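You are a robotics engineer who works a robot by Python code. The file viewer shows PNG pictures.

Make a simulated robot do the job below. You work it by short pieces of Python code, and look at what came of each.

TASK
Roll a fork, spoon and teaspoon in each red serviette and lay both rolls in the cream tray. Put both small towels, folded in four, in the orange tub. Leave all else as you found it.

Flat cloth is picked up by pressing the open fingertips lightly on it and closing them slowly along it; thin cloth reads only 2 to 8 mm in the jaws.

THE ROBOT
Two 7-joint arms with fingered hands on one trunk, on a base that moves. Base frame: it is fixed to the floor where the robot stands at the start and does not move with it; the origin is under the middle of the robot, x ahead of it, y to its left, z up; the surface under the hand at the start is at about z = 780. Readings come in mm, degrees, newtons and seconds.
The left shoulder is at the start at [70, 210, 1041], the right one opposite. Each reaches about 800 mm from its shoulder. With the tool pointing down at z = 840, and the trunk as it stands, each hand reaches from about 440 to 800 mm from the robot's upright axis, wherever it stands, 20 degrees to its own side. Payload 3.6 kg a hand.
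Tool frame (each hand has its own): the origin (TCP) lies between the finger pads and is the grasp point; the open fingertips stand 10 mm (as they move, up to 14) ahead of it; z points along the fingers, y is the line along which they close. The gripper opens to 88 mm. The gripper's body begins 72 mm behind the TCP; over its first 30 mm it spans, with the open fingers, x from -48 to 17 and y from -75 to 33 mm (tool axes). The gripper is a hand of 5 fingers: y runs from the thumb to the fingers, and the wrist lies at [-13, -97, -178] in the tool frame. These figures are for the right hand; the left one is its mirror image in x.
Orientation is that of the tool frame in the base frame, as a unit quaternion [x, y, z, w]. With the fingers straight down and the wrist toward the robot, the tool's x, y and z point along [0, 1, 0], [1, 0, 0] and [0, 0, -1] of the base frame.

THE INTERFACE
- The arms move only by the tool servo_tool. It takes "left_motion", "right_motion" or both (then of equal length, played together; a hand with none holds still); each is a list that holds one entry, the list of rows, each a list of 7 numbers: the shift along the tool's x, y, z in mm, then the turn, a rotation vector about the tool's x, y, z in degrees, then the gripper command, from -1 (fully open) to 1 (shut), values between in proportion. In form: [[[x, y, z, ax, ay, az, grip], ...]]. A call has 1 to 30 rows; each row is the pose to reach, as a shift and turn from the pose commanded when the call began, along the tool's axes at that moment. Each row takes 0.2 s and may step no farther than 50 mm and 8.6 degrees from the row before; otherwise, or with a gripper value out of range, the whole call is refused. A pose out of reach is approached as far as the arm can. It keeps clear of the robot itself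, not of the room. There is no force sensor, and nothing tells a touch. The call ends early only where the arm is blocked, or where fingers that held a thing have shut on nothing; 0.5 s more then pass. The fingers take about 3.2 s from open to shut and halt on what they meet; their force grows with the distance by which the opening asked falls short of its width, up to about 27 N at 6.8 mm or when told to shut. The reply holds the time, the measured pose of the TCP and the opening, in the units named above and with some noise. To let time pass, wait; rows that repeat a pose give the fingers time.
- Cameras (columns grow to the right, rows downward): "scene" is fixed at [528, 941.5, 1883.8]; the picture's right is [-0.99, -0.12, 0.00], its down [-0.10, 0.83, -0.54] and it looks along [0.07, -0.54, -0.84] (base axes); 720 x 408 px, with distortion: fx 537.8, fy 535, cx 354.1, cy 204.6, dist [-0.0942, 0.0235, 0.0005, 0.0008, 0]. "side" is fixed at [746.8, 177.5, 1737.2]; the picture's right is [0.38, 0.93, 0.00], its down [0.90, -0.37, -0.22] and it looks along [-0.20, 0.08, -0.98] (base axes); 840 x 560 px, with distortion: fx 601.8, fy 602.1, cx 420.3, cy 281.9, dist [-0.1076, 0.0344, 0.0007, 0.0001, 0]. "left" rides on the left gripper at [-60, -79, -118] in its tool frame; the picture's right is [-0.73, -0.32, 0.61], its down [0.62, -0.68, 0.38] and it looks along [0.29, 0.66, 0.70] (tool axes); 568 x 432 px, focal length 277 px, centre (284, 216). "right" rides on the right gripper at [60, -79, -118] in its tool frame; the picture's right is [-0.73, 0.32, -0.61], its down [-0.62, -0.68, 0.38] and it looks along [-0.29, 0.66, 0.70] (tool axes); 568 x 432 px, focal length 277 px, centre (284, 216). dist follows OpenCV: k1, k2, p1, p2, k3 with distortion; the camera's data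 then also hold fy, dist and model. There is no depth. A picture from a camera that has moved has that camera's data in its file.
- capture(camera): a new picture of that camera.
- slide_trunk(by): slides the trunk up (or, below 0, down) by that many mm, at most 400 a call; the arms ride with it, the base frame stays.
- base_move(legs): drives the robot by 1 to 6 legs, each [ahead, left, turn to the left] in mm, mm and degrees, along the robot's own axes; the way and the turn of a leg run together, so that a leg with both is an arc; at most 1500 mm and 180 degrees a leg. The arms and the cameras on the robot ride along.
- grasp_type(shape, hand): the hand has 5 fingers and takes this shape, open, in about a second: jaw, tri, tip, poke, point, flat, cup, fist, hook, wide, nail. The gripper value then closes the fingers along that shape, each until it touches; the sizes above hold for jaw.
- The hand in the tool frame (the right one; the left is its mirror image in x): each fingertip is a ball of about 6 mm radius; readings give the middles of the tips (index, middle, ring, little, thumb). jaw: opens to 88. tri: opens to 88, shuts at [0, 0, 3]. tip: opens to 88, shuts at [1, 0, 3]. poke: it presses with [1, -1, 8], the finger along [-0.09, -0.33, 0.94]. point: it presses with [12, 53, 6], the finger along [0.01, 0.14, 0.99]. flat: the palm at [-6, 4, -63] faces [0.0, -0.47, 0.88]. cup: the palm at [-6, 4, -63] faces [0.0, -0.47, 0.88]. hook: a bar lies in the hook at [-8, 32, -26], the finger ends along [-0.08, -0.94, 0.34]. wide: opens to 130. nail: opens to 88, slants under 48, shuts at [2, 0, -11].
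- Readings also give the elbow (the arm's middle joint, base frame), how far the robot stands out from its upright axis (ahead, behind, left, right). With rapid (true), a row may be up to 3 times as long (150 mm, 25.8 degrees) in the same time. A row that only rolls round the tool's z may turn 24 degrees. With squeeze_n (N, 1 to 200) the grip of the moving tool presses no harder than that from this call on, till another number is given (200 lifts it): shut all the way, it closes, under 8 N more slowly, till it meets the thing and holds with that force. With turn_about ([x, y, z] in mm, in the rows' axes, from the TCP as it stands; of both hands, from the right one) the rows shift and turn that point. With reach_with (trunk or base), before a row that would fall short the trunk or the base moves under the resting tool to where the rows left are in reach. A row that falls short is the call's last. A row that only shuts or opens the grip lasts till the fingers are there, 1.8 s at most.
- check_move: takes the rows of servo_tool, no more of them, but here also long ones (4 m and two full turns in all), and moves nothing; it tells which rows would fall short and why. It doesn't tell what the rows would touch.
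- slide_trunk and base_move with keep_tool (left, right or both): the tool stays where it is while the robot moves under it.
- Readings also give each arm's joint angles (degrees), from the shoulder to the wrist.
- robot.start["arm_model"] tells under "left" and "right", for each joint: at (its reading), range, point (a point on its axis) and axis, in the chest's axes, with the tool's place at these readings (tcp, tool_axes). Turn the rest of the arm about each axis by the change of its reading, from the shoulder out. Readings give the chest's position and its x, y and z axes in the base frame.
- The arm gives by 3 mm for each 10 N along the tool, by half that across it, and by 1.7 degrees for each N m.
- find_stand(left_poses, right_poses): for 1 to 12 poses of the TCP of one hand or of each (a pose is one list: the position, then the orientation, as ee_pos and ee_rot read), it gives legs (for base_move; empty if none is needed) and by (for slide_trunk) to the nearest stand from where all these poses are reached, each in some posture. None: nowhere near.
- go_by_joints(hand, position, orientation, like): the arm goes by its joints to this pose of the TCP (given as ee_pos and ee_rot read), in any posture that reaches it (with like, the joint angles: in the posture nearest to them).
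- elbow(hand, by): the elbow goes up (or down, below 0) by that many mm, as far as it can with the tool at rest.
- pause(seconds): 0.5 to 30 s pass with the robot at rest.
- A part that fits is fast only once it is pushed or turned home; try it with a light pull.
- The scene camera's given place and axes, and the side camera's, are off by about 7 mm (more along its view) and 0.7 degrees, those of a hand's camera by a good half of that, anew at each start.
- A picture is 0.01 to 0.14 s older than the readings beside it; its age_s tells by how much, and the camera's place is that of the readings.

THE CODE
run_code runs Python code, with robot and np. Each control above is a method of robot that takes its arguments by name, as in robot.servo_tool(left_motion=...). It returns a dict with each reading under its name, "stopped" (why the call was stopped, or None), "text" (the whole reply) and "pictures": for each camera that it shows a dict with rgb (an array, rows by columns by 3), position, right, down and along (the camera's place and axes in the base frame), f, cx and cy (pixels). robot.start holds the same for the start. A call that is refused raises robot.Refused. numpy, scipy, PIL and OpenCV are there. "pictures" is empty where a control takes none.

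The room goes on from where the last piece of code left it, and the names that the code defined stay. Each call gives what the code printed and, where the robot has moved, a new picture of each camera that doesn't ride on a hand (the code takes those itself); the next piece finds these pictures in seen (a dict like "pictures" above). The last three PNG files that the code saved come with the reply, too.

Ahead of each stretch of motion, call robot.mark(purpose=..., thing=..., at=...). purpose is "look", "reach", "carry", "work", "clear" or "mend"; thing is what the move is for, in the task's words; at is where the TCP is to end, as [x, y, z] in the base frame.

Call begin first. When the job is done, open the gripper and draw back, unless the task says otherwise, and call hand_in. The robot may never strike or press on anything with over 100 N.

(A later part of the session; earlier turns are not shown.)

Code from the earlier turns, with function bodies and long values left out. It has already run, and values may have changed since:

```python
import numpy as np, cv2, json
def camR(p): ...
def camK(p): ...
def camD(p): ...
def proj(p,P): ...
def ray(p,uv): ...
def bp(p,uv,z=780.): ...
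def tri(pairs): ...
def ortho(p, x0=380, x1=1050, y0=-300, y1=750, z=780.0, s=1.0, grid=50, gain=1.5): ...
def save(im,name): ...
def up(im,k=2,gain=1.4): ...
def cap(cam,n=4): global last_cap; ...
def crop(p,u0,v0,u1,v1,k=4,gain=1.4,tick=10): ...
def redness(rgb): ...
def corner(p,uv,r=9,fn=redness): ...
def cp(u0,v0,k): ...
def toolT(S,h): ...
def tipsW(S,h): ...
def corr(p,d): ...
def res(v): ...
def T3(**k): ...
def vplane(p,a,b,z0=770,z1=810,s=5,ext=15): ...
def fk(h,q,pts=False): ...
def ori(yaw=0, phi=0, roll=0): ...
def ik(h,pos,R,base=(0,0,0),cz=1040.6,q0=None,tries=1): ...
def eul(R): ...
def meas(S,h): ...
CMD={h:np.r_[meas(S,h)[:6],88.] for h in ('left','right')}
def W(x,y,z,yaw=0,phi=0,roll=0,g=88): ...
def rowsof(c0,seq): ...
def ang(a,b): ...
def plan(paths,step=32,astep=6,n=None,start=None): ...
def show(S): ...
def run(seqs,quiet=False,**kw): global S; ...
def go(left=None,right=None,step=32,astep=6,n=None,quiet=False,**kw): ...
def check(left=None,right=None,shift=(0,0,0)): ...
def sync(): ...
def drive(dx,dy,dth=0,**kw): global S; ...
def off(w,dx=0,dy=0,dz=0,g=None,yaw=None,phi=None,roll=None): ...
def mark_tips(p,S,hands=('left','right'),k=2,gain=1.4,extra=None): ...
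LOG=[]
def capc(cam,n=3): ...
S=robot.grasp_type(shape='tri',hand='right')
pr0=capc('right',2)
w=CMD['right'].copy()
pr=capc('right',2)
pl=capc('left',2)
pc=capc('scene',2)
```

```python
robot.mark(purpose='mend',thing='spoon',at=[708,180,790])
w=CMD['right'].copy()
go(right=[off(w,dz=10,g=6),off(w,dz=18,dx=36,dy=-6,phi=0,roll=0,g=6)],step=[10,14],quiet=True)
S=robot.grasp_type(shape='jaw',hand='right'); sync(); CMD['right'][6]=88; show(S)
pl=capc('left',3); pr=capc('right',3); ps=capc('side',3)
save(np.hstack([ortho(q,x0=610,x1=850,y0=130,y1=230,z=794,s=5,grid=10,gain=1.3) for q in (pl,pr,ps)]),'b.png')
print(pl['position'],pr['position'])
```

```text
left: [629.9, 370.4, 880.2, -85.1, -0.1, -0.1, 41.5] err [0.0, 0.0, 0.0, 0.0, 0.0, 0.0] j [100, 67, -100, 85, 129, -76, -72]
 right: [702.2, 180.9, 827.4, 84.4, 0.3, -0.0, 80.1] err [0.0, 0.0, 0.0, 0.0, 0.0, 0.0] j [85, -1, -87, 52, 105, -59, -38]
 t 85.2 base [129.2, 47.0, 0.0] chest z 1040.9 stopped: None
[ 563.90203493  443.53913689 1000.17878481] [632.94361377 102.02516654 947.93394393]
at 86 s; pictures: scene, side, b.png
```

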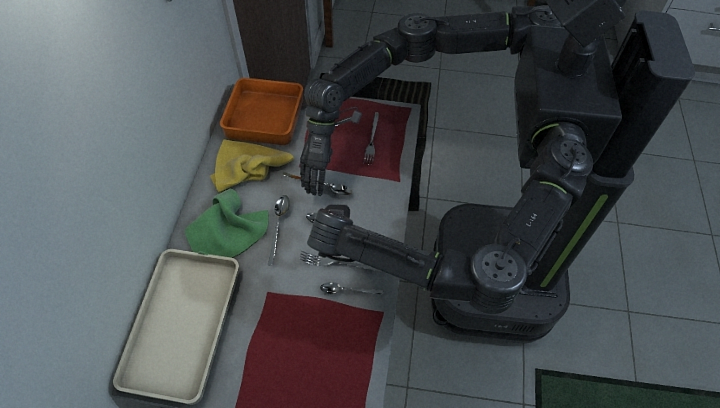

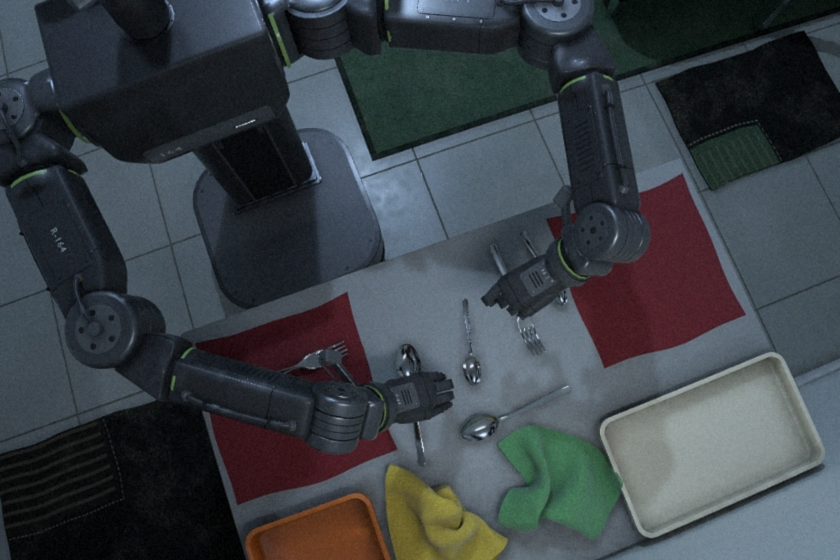

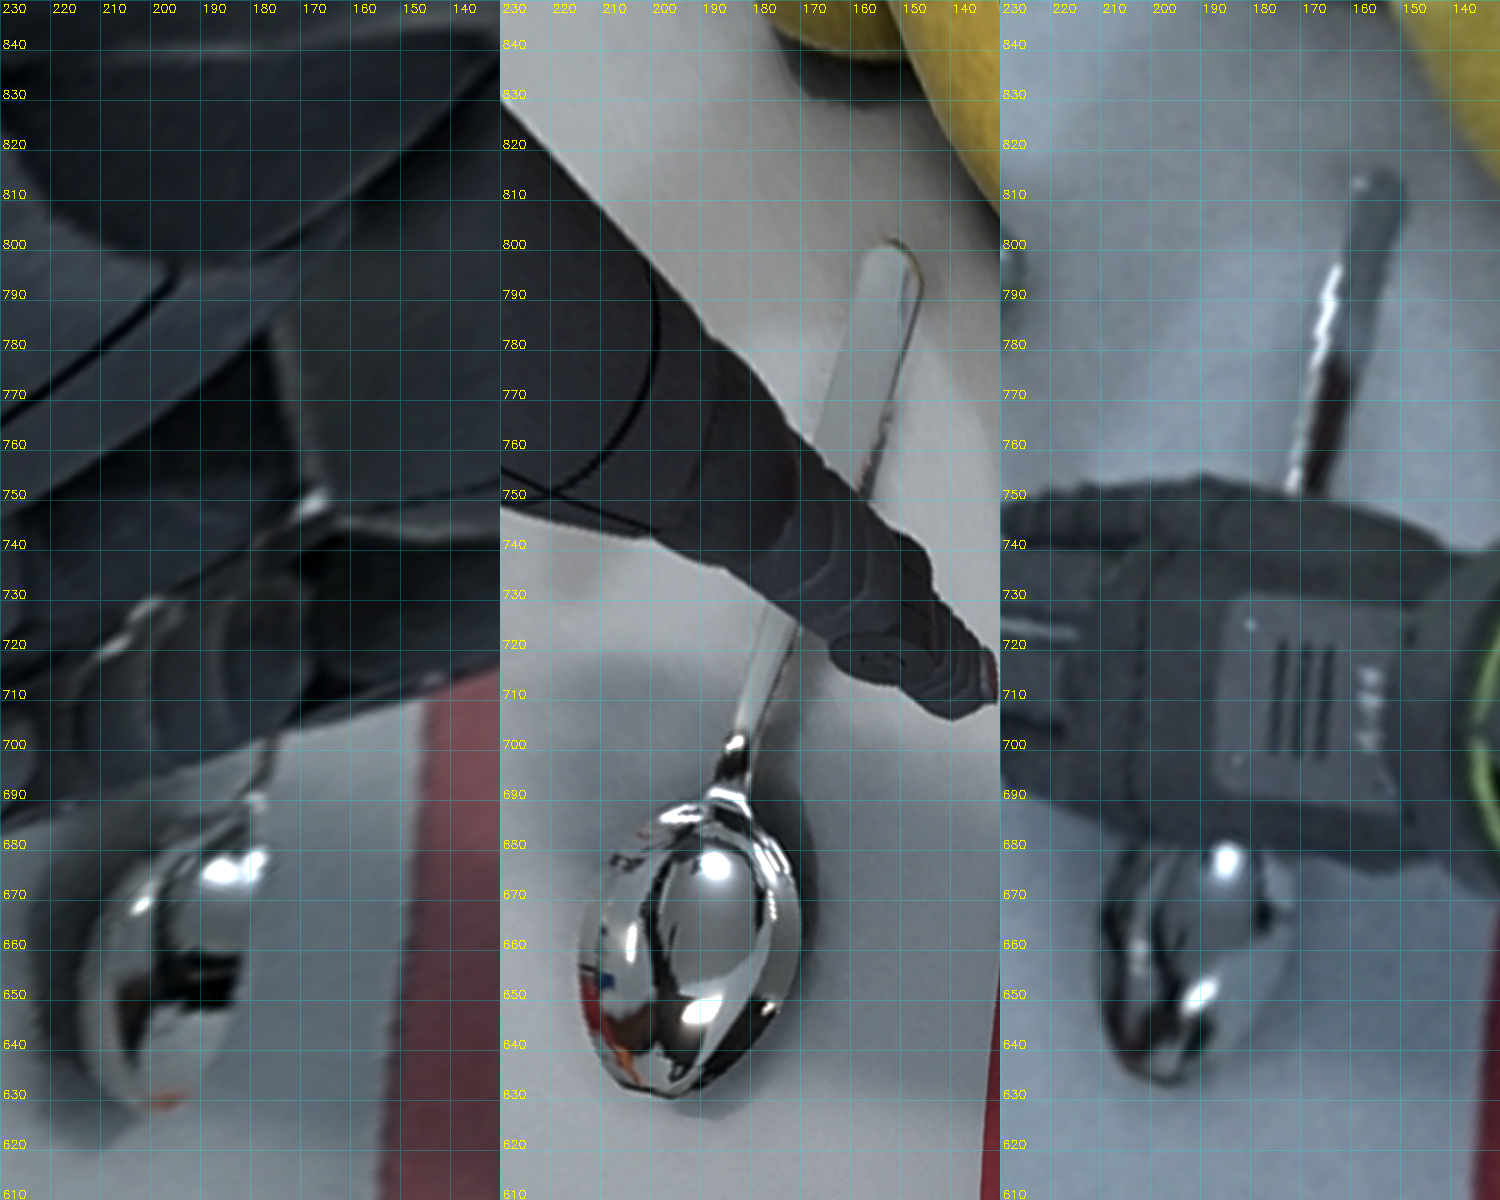

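```python
w=W(704.3,180,789.6,76.6,-2,0,g=18)
go(right=[off(w,dz=24,g=30),off(w,dz=18,g=18),w],n=[4,4,4])
print(np.round(tipsW(S,'right'),1).tolist())
pr0=capc('right',2); Sa=S
go(right=[off(CMD['right'],g=0)],n=[1],squeeze_n=7)
print(S['right_fingertips'],np.round(tipsW(S,'right'),1).tolist())
pr=capc('right',2); pl=capc('left',2)
save(np.hstack([mark_tips(pr0,Sa,('right',),k=4,gain=1.5)[600:1600,700:1600],mark_tips(pr,S,('right',),k=4,gain=1.5)[600:1600,700:1600]]),'a.png')
```

```text
left: [629.7, 370.3, 880.4, -85.1, -0.1, -0.1, 41.5] err [-0.2, -0.1, 0.2, 0.0, 0.0, 0.0] j [100, 67, -100, 85, 129, -76, -72]
 right: [704.8, 180.0, 791.0, 76.6, -2.4, -0.1, 19.4] err [0.5, 0.0, 1.4, -0.0, -0.4, -0.1] j [82, 2, -91, 58, 101, -48, -28]
 t 91.3 base [129.2, 47.0, 0.0] chest z 1040.8 stopped: None
[[703.5, 195.5, 788.7], [717.3, 192.4, 788.7], [730.5, 188.8, 792.2], [743.8, 187.7, 801.9], [701.4, 165.0, 788.7]]
 left: [629.8, 370.4, 880.3, -85.1, -0.1, -0.1, 41.5] err [-0.1, 0.0, 0.1, 0.0, 0.0, 0.0] j [100, 67, -100, 85, 129, -76, -72]
 right: [704.3, 180.8, 789.9, 76.6, -2.4, -0.1, 0.0] err [0.0, 0.8, 0.3, -0.0, -0.4, -0.1] j [82, 2, -91, 58, 101, -48, -28]
 t 93.1 base [129.2, 47.0, 0.0] chest z 1040.7 stopped: None
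[[4.7, 5.6, 3.2], [-9.9, 1.5, 3.0], [-21.9, -1.6, 0.1], [-35.8, 0.2, -10.5], [0.8, -1.9, 1.9]] [[701.1, 187.5, 786.9], [714.3, 180.1, 787.0], [725.2, 174.2, 789.8], [739.1, 172.2, 800.4], [703.1, 179.2, 787.9]]
at 93 s; pictures: scene, side, a.png
```

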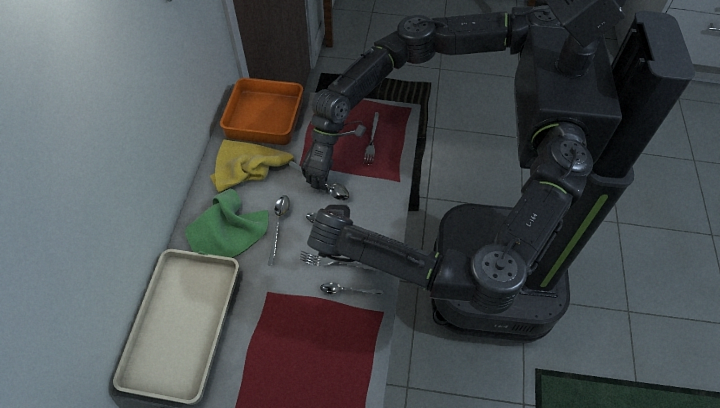

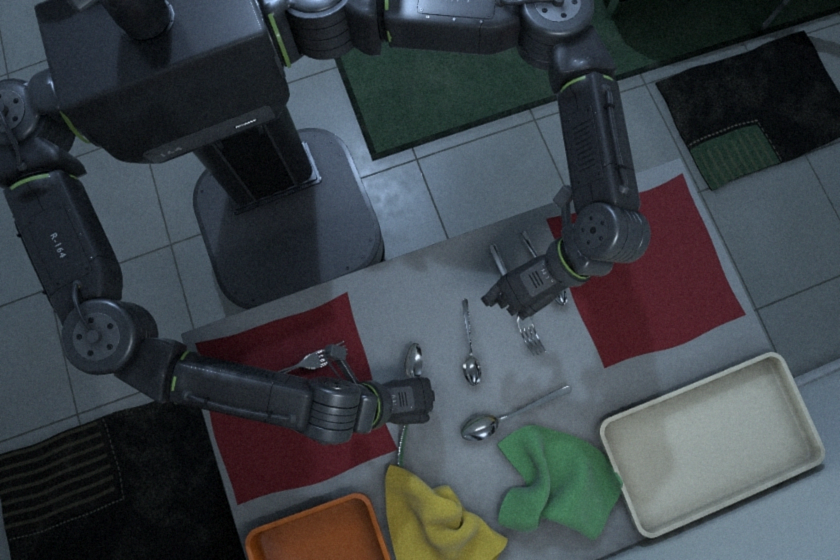

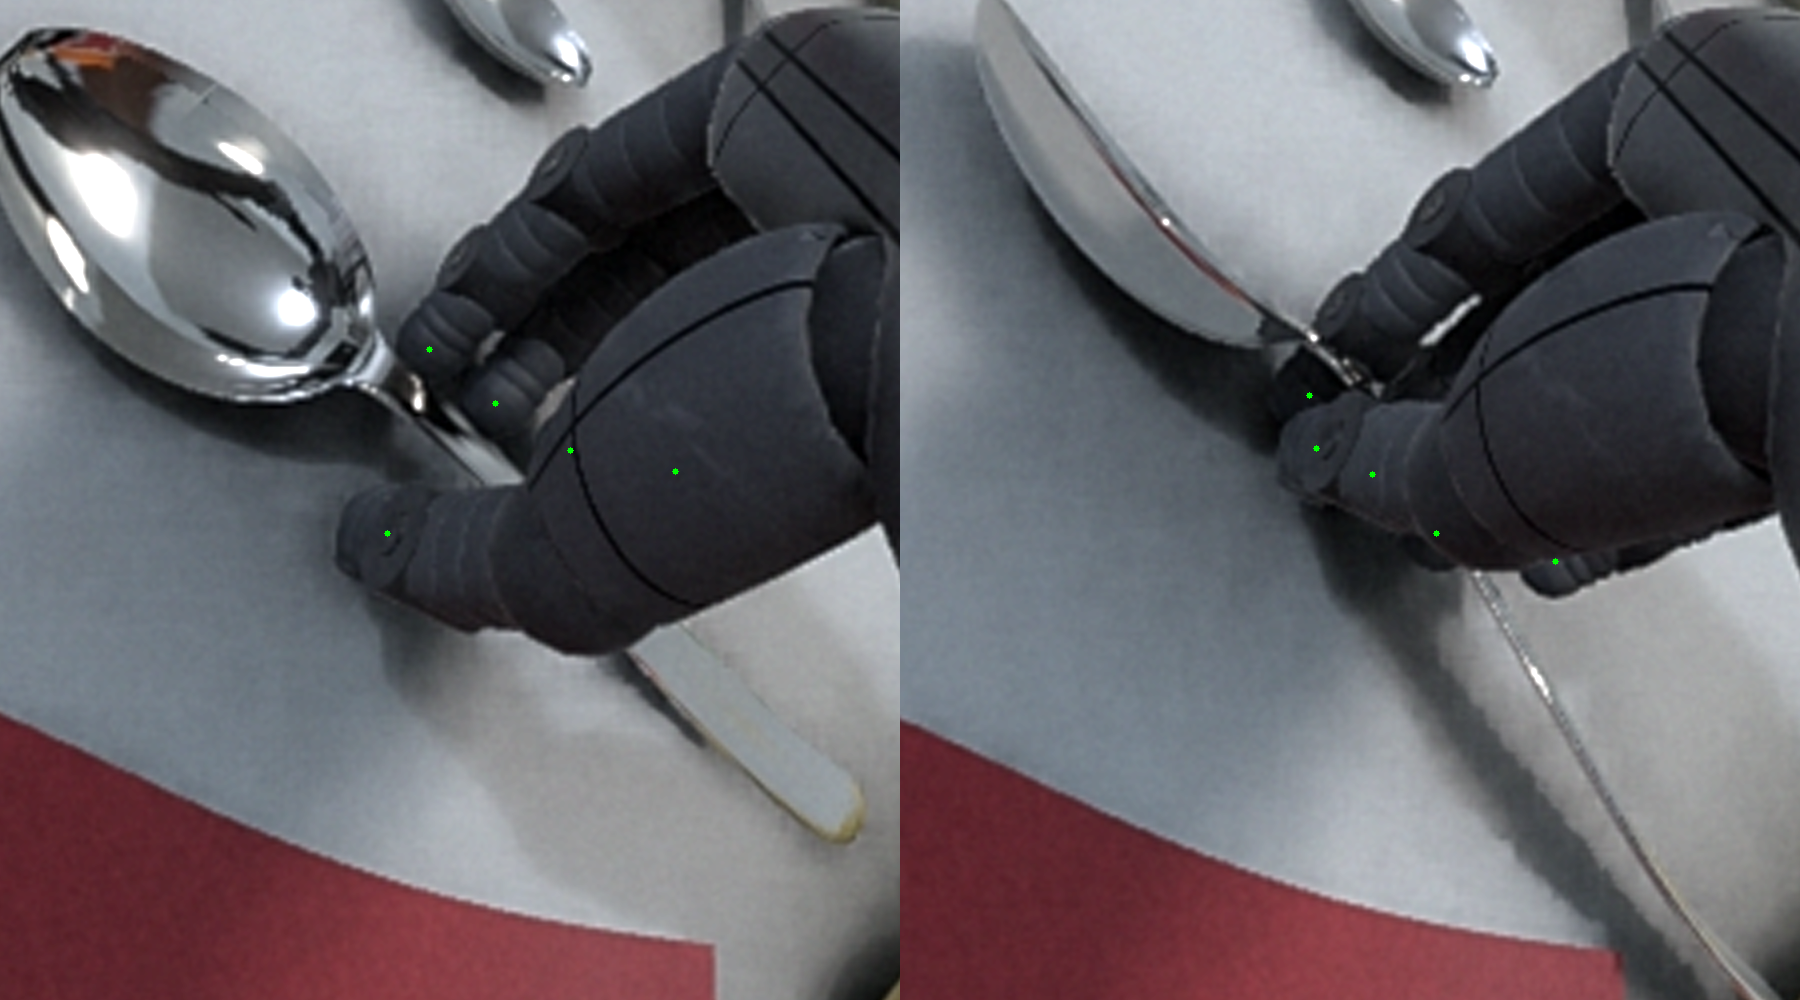

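```python
robot.mark(purpose='carry',thing='spoon',at=[603,24,803])
ps0=capc('side',2); pc0=capc('scene',2)
w=CMD['right'].copy()
try: go(right=[off(w,dz=14)],step=3.5)
except Exception as e: print(e)
pr=capc('right',2); pl=capc('left',2); ps=capc('side',2); pc=capc('scene',2)
save(mark_tips(pr,S,('right',),k=3,gain=1.5)[300:1296,450:1450],'a.png')
save(np.vstack([np.hstack([crop(pc0,270,140,370,220,7,1.5),crop(pc,270,140,370,220,7,1.5)]),np.hstack([crop(ps0,360,335,460,475,7,1.5),crop(ps,360,335,460,475,7,1.5)])]),'b.png')
save(crop(pl,180,100,340,260,6,1.4),'c.png')
```

```text
left: [629.8, 370.4, 880.3, -85.1, -0.1, -0.1, 41.5] err [-0.1, 0.0, 0.1, 0.0, 0.0, 0.0] j [100, 67, -100, 85, 129, -76, -72]
 right: [704.9, 180.3, 804.0, 76.6, -2.4, -0.1, 0.0] err [0.6, 0.3, 0.4, -0.0, -0.4, -0.1] j [83, 2, -90, 59, 101, -49, -27]
 t 94.4 base [129.2, 47.0, 0.0] chest z 1040.7 stopped: None
at 94 s; pictures: scene, side, a.png, b.png, c.png
```

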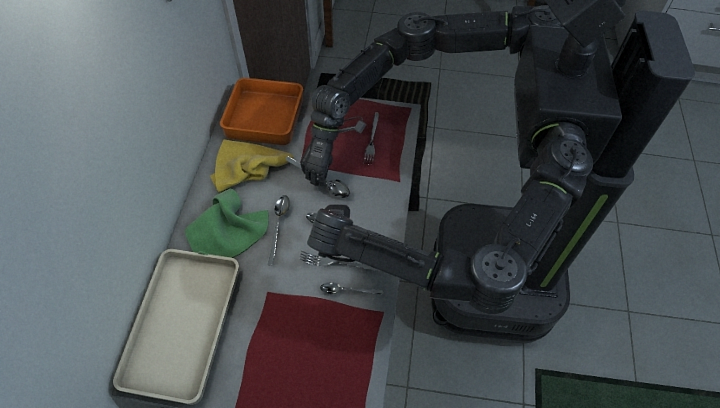

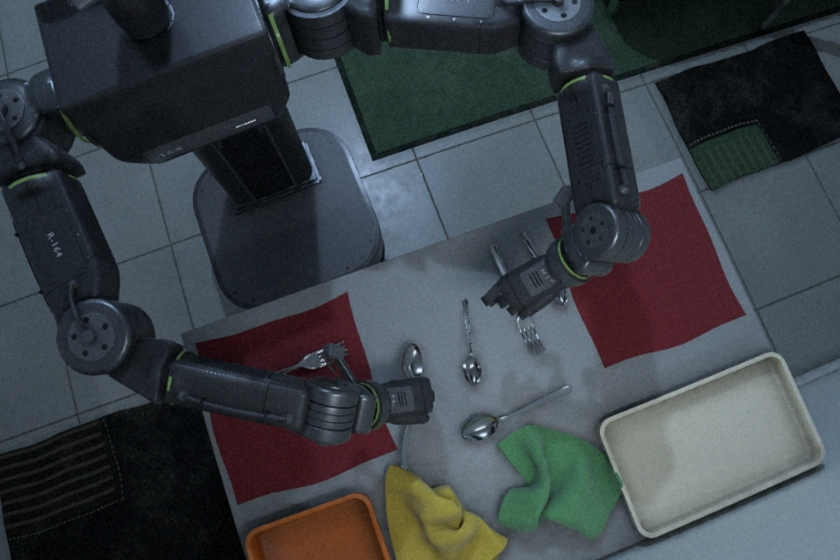

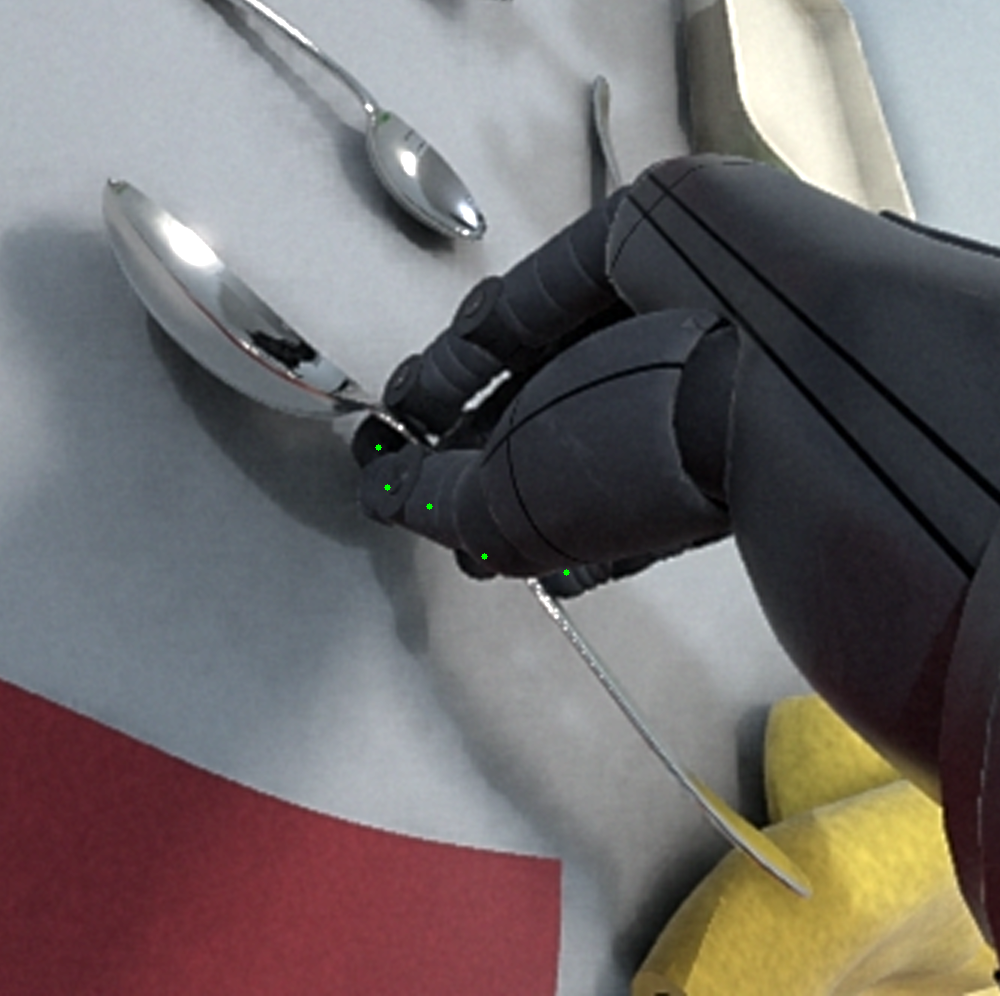

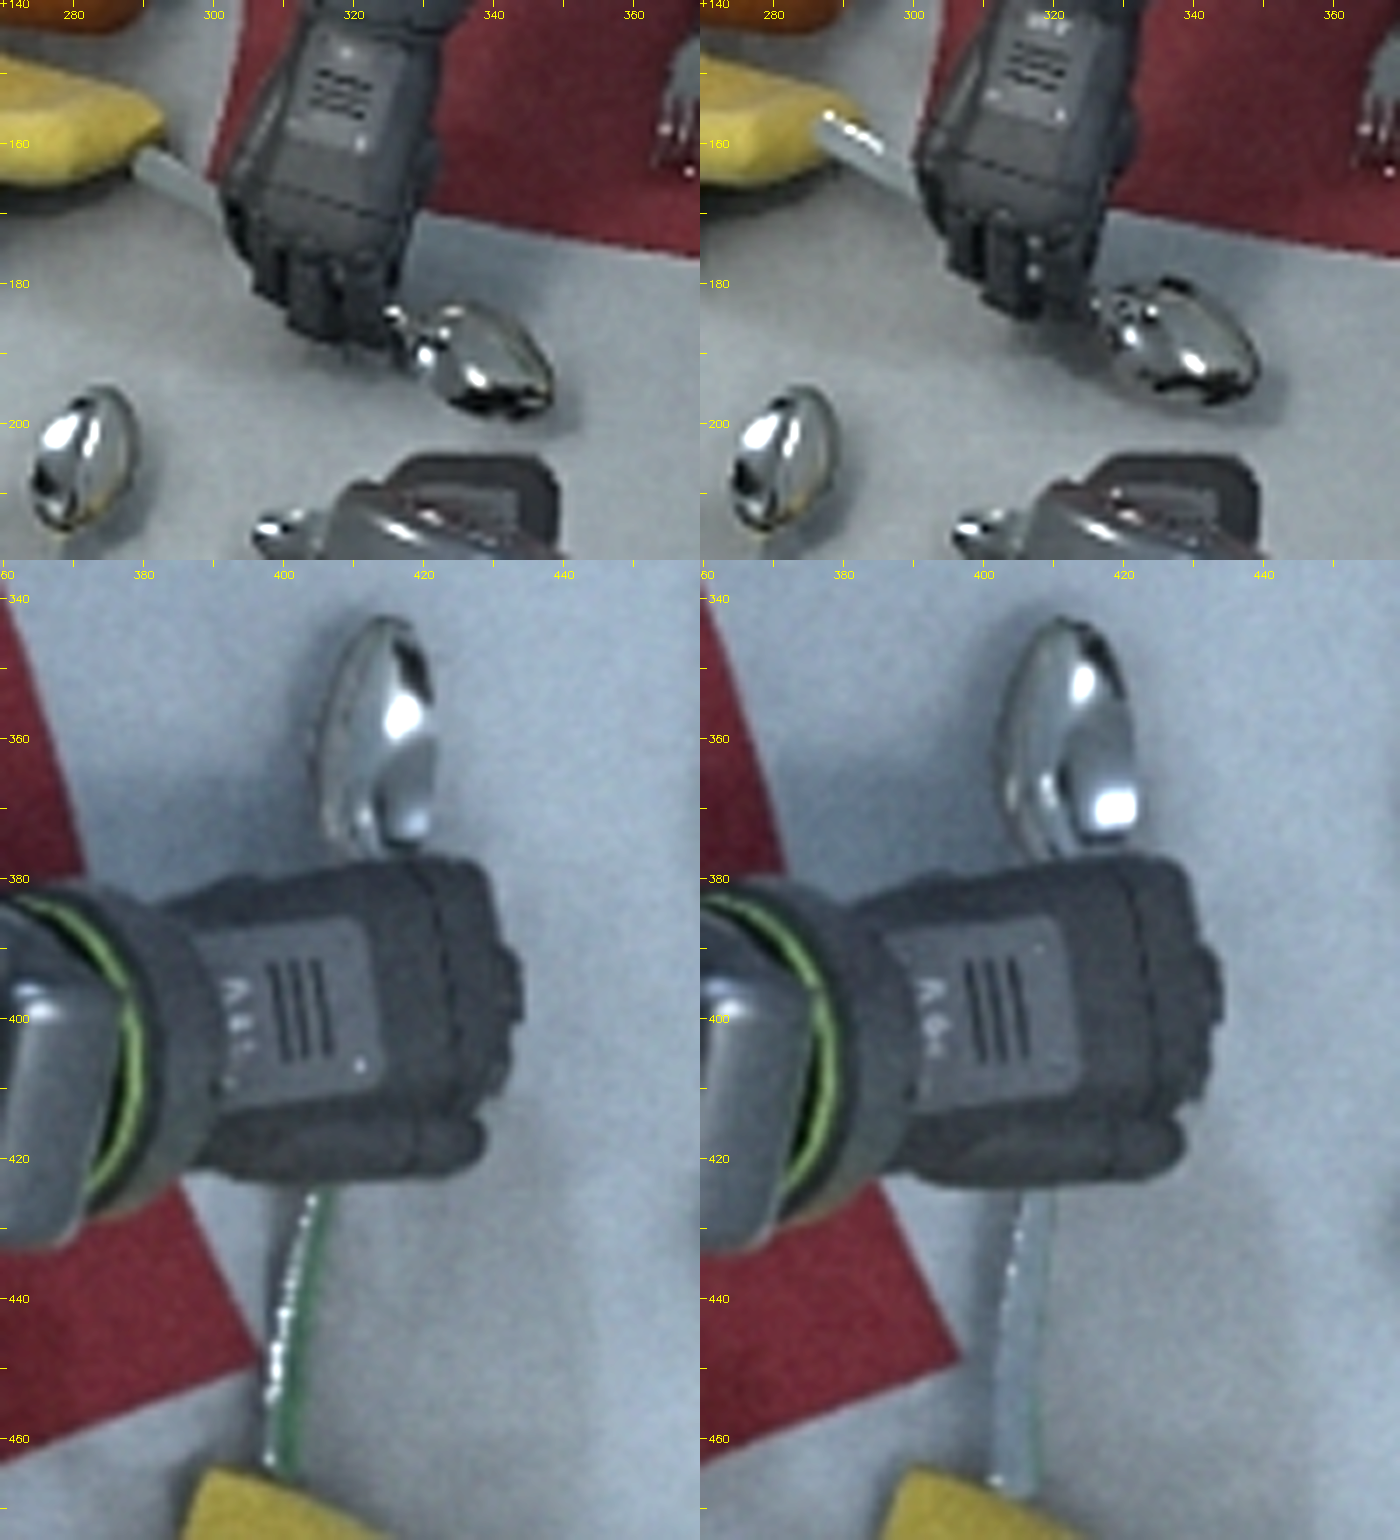

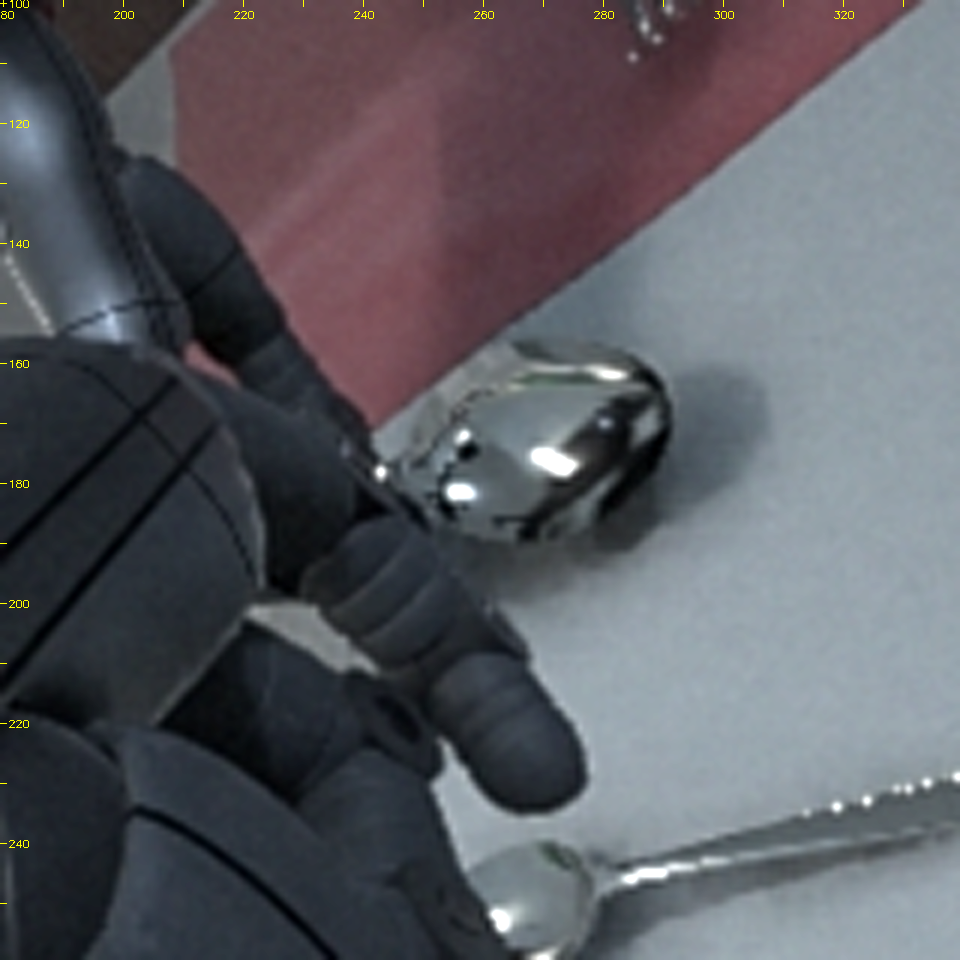

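```python
print('end',tri([(ps,(404,468.5)),(pc,(286,157.3)),(pr,(418,397.5))]))
print('tip',tri([(ps,(412,343)),(pc,(349,193)),(pr,(187,160))]))
pr_prev=[q for q in LOG if q['cam']=='right' and q['t']<93.5][-1]
print('end0',tri([(ps0,(400,465)),(pc0,(289,162.5))]))
print('tip0',tri([(ps0,(414.5,343)),(pc0,(348.5,195))]))
print(np.round(tipsW(S,'right'),1))
```

```text
end (array([807.4719398 , 127.934219  , 816.83524311]), [np.float64(0.508440651031356), np.float64(0.23802256077972023), np.float64(0.6442912940915024)])
tip (array([636.86226175, 209.10476805, 802.75129697]), [np.float64(0.8858895347434499), np.float64(0.32364091038322645), np.float64(1.1950218598311533)])
end0 (array([803.02285092, 122.45826469, 789.30883749]), [np.float64(0.6017744545036692), np.float64(0.6017744545034739)])
tip0 (array([638.40019545, 212.61970543, 798.99312649]), [np.float64(0.39610536313106187), np.float64(0.39610536313147143)])
[[700.7 186.5 801.1]
 [714.9 179.6 801.1]
 [726.8 172.7 805. ]
 [739.7 171.7 814.5]
 [703.7 178.7 802. ]]
at 94 s; pictures: none, as the robot has not moved
```

```python
w=CMD['right'].copy()
go(right=[off(w,dz=20,dx=-3,roll=3),W(665,110,838,48,-2,5,g=0),W(612,30,832,12,-2,6,g=0),W(609.5,24,818,9.5,-2,6,g=0)],step=[7,14,14,6],astep=4)
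pr=capc('right',2); ps=capc('side',2); pc=capc('scene',2); pl=capc('left',2)
save(mark_tips(pr,S,('right',),k=3,gain=1.5)[300:1296,350:1450],'a.png')
save(np.hstack([crop(pc,320,90,420,190,7,1.5),crop(ps,210,310,360,410,7,1.5)]),'b.png')
```

```text
left: [629.9, 370.3, 880.2, -85.1, -0.1, -0.1, 41.5] err [0.0, -0.1, 0.0, 0.0, 0.0, 0.0] j [100, 67, -100, 85, 129, -76, -72]
 right: [609.6, 24.4, 817.5, 9.3, -2.1, 6.3, 0.0] err [0.1, 0.4, -0.5, -0.2, -0.1, 0.3] j [93, 33, -103, 121, 46, -69, 92]
 t 99.6 base [129.2, 47.0, 0.0] chest z 1041.4 stopped: None
at 100 s; pictures: scene, side, a.png, b.png
```

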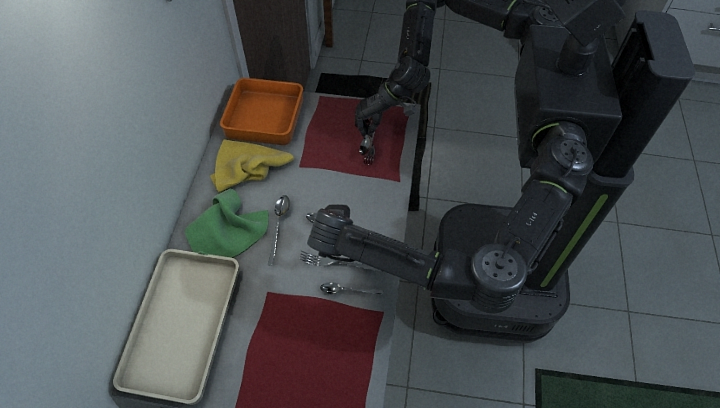

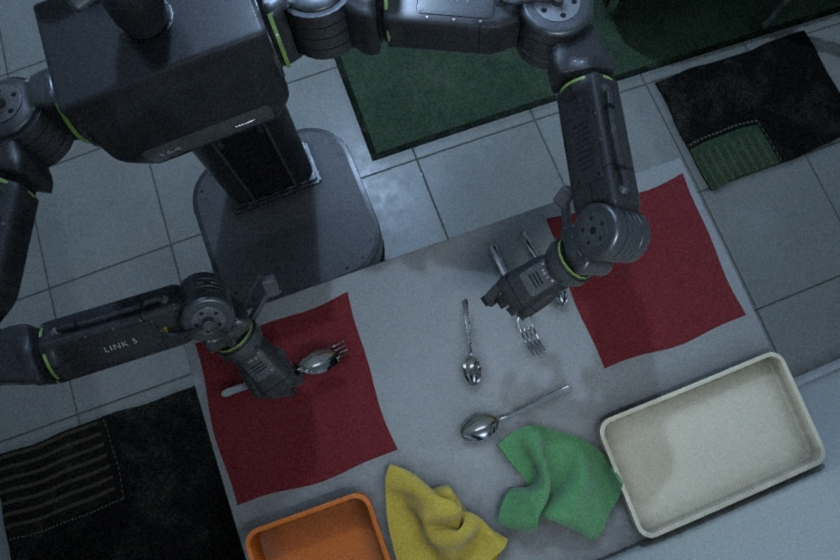

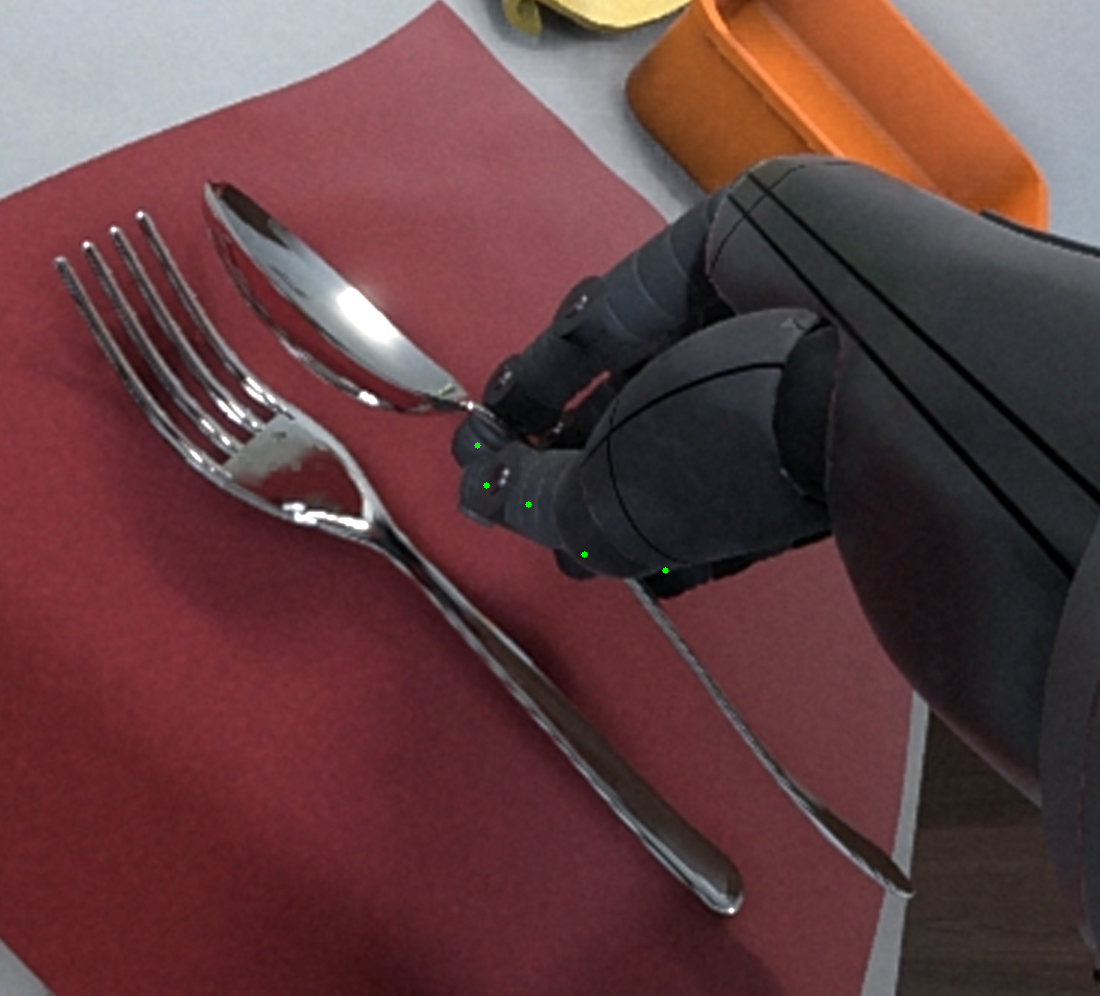

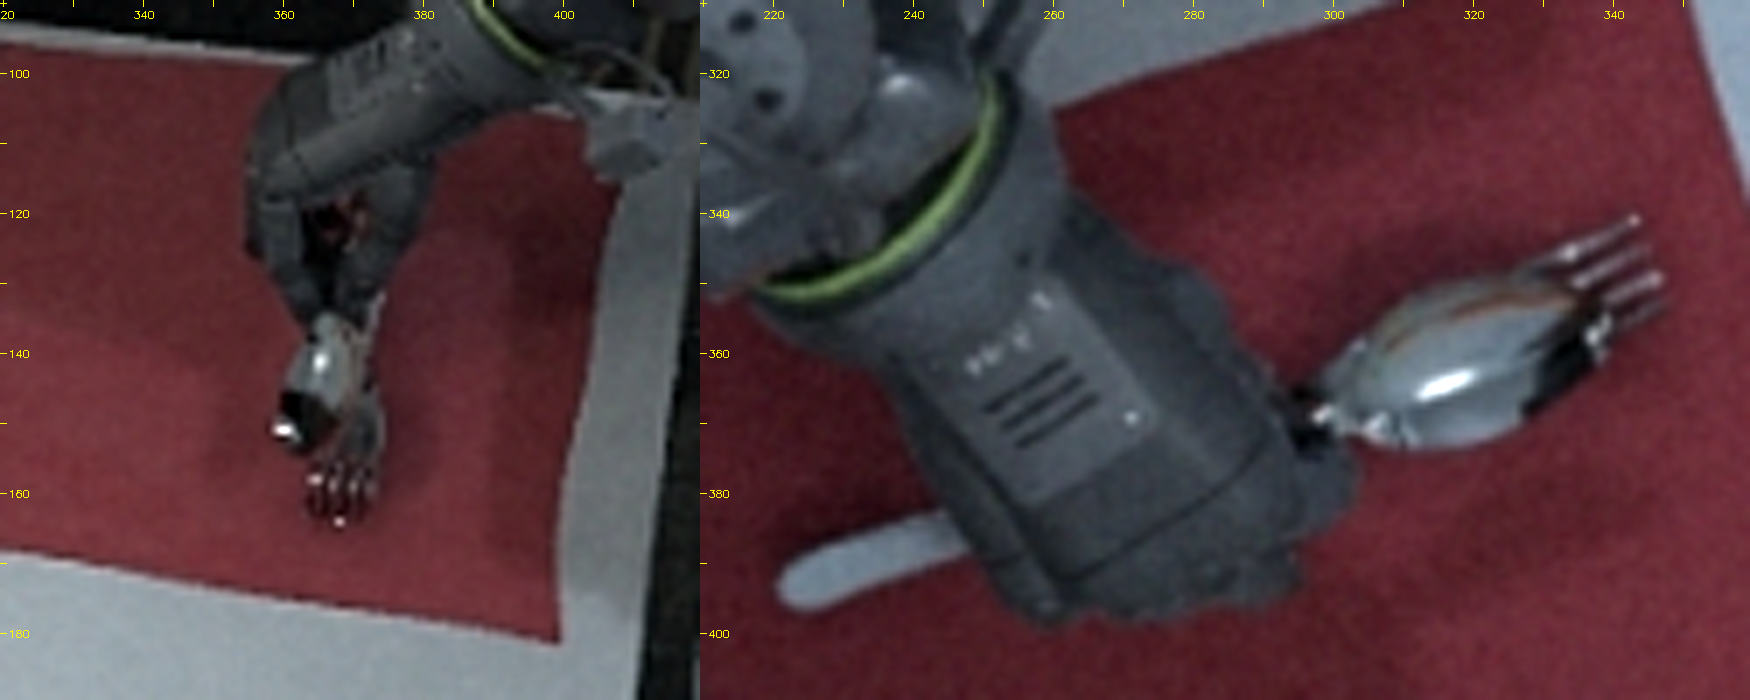

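```python
tp=tri([(ps,(339.5,356)),(pr,(187,160.5))])[0]; en=tri([(ps,(220.5,393.5)),(pr,(421,397))])[0]; print(tp,en)
w=W(606,23,802.5,9.5,-6,6,g=0)
go(right=[w],step=4)
robot.mark(purpose='clear',thing='spoon',at=[620,-170,900])
go(right=[off(w,g=8),off(w,g=16),off(w,g=26)],n=[1,1,1],quiet=True)
go(right=[off(w,dz=30,g=28)],step=10)
pr=capc('right',2); ps=capc('side',3); pc=capc('scene',2)
save(mark_tips(pr,S,('right',),k=3,gain=1.5)[300:1296,350:1450],'a.png')
save(np.hstack([crop(pc,320,90,420,190,7,1.5),crop(ps,210,310,360,410,7,1.5)]),'b.png')
```

```text
[615.63645566  99.66801161 817.49709305] [601.89931314 -90.78709788 819.54738958]
 left: [629.8, 370.3, 880.2, -85.1, -0.1, -0.1, 41.5] err [-0.1, -0.1, 0.0, 0.0, 0.0, 0.0] j [100, 67, -100, 85, 129, -77, -72]
 right: [605.3, 23.2, 801.9, 9.4, -6.0, 6.3, 0.0] err [-0.7, 0.2, -0.6, -0.1, 0.0, 0.3] j [91, 33, -106, 124, 37, -71, 98]
 t 100.8 base [129.2, 47.0, 0.0] chest z 1038.6 stopped: None
 left: [629.7, 370.3, 880.0, -85.1, -0.1, -0.1, 41.5] err [-0.2, -0.1, -0.2, 0.0, 0.0, 0.0] j [100, 67, -100, 85, 129, -76, -72]
 right: [605.5, 23.3, 832.3, 9.3, -5.9, 6.4, 26.5] err [-0.5, 0.3, -0.2, -0.2, 0.1, 0.4] j [94, 33, -104, 124, 42, -72, 96]
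 t 103.9 base [129.2, 47.0, 0.0] chest z 1043.0 stopped: None
at 104 s; pictures: scene, side, a.png, b.png
```

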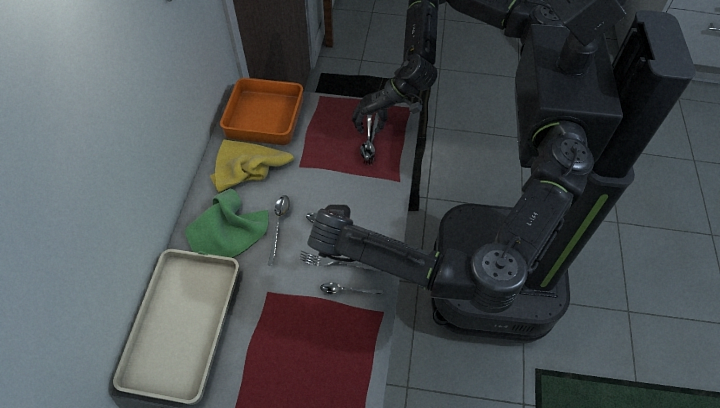

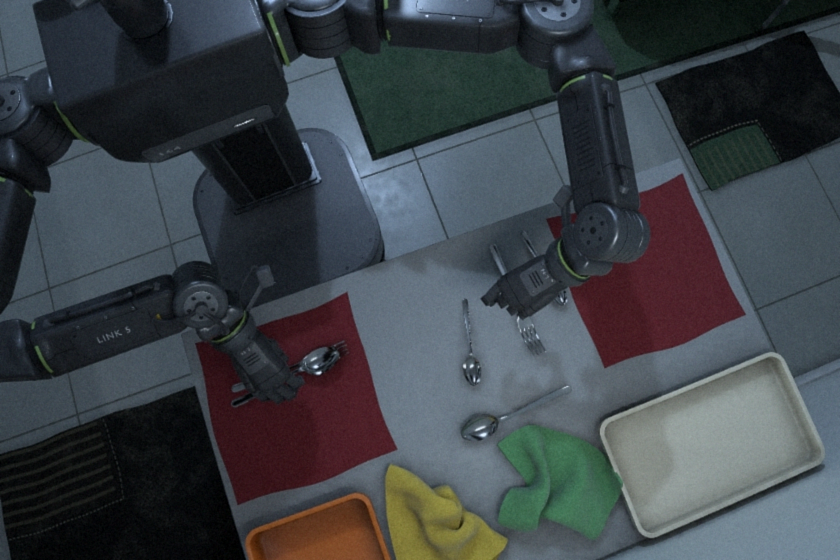

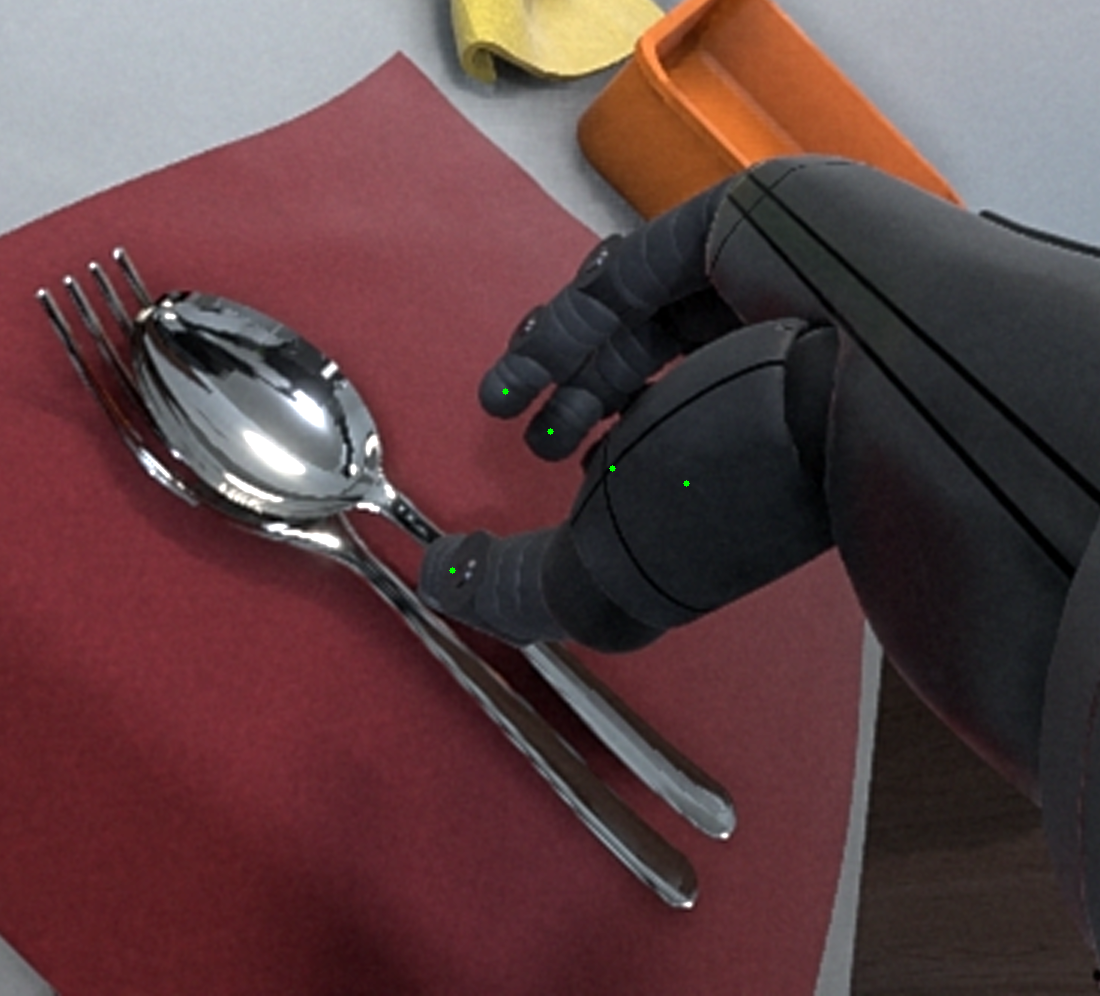

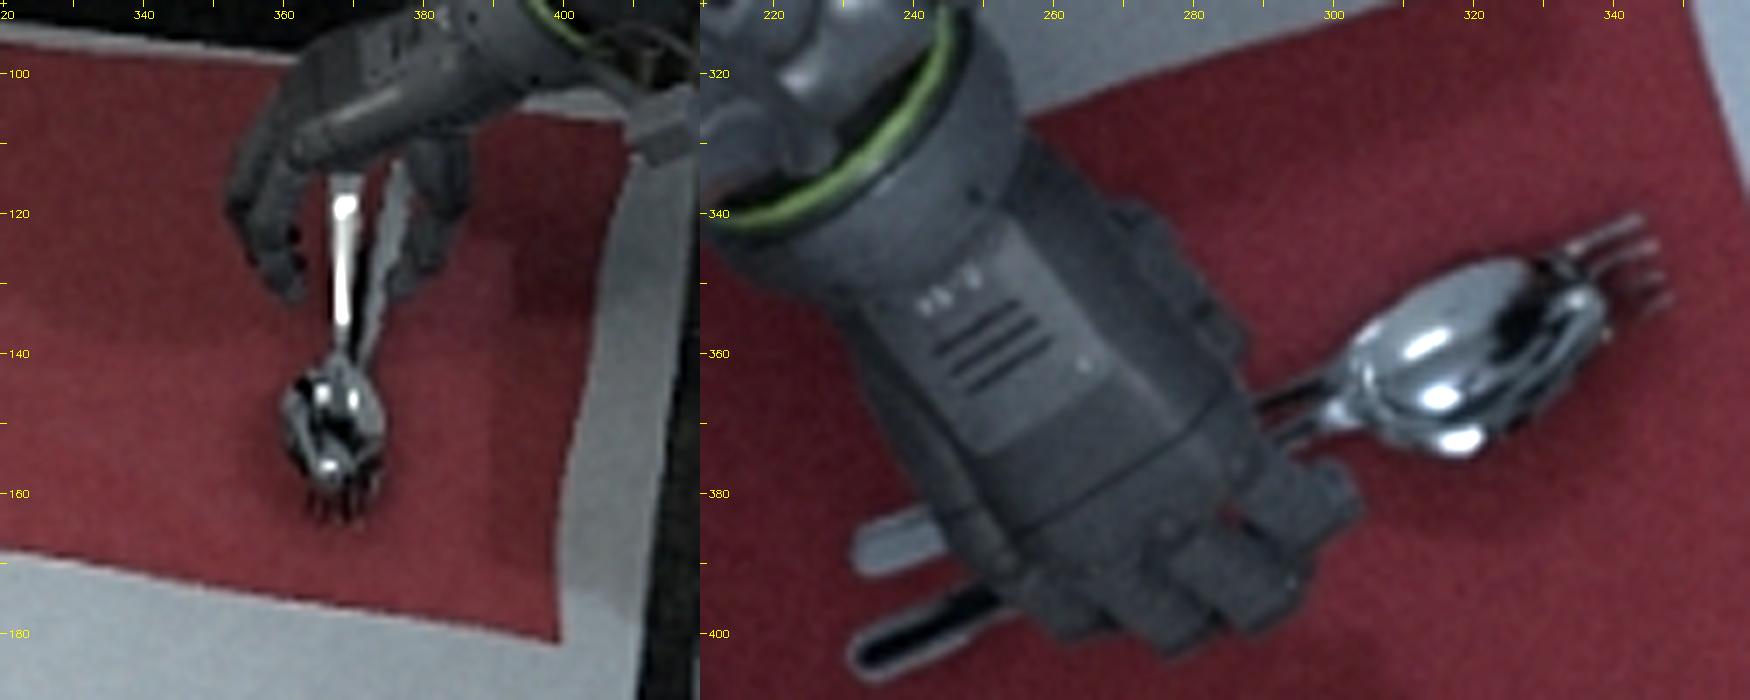

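```python
sd=[q for q in LOG if q['cam']=='side' and q['t']<70][-1]
rs=[q for q in LOG if q['cam']=='right']
print([(q['t'],np.round(q['position'])) for q in rs])
a=(600.3,314.2); b=(733.5,275.8)
ims=[vplane(q,a,b,z0=770,z1=805,s=7,ext=8) for q in (rs[1],rs[3],[q for q in rs if 91<q['t']<92][0],[q for q in rs if 94<q['t']<95][0],capc('left',3))]
save(np.vstack([np.pad(i,((0,4),(0,0),(0,0))) for i in ims]),'a.png')
im=ortho(ps,x0=590,x1=745,y0=255,y1=335,z=787,s=7,grid=10)
save(im,'b.png')
```

```text
[(61.4, array([ 535., -210., 1035.])), (68.4, array([ 535., -209., 1035.])), (72.7, array([610.,  76., 944.])), (72.7, array([610.,  76., 944.])), (75.8, array([610., 100., 928.])), (77.2, array([609.,  99., 929.])), (78.9, array([609.,  88., 943.])), (80.4, array([600., 129., 928.])), (81.8, array([600., 129., 927.])), (83.0, array([600., 129., 943.])), (85.2, array([633., 102., 948.])), (91.3, array([624., 106., 907.])), (93.1, array([624., 107., 906.])), (94.4, array([624., 106., 920.])), (99.6, array([513.,  56., 941.])), (103.9, array([501.,  55., 949.]))]
at 104 s; pictures: a.png, b.png
```

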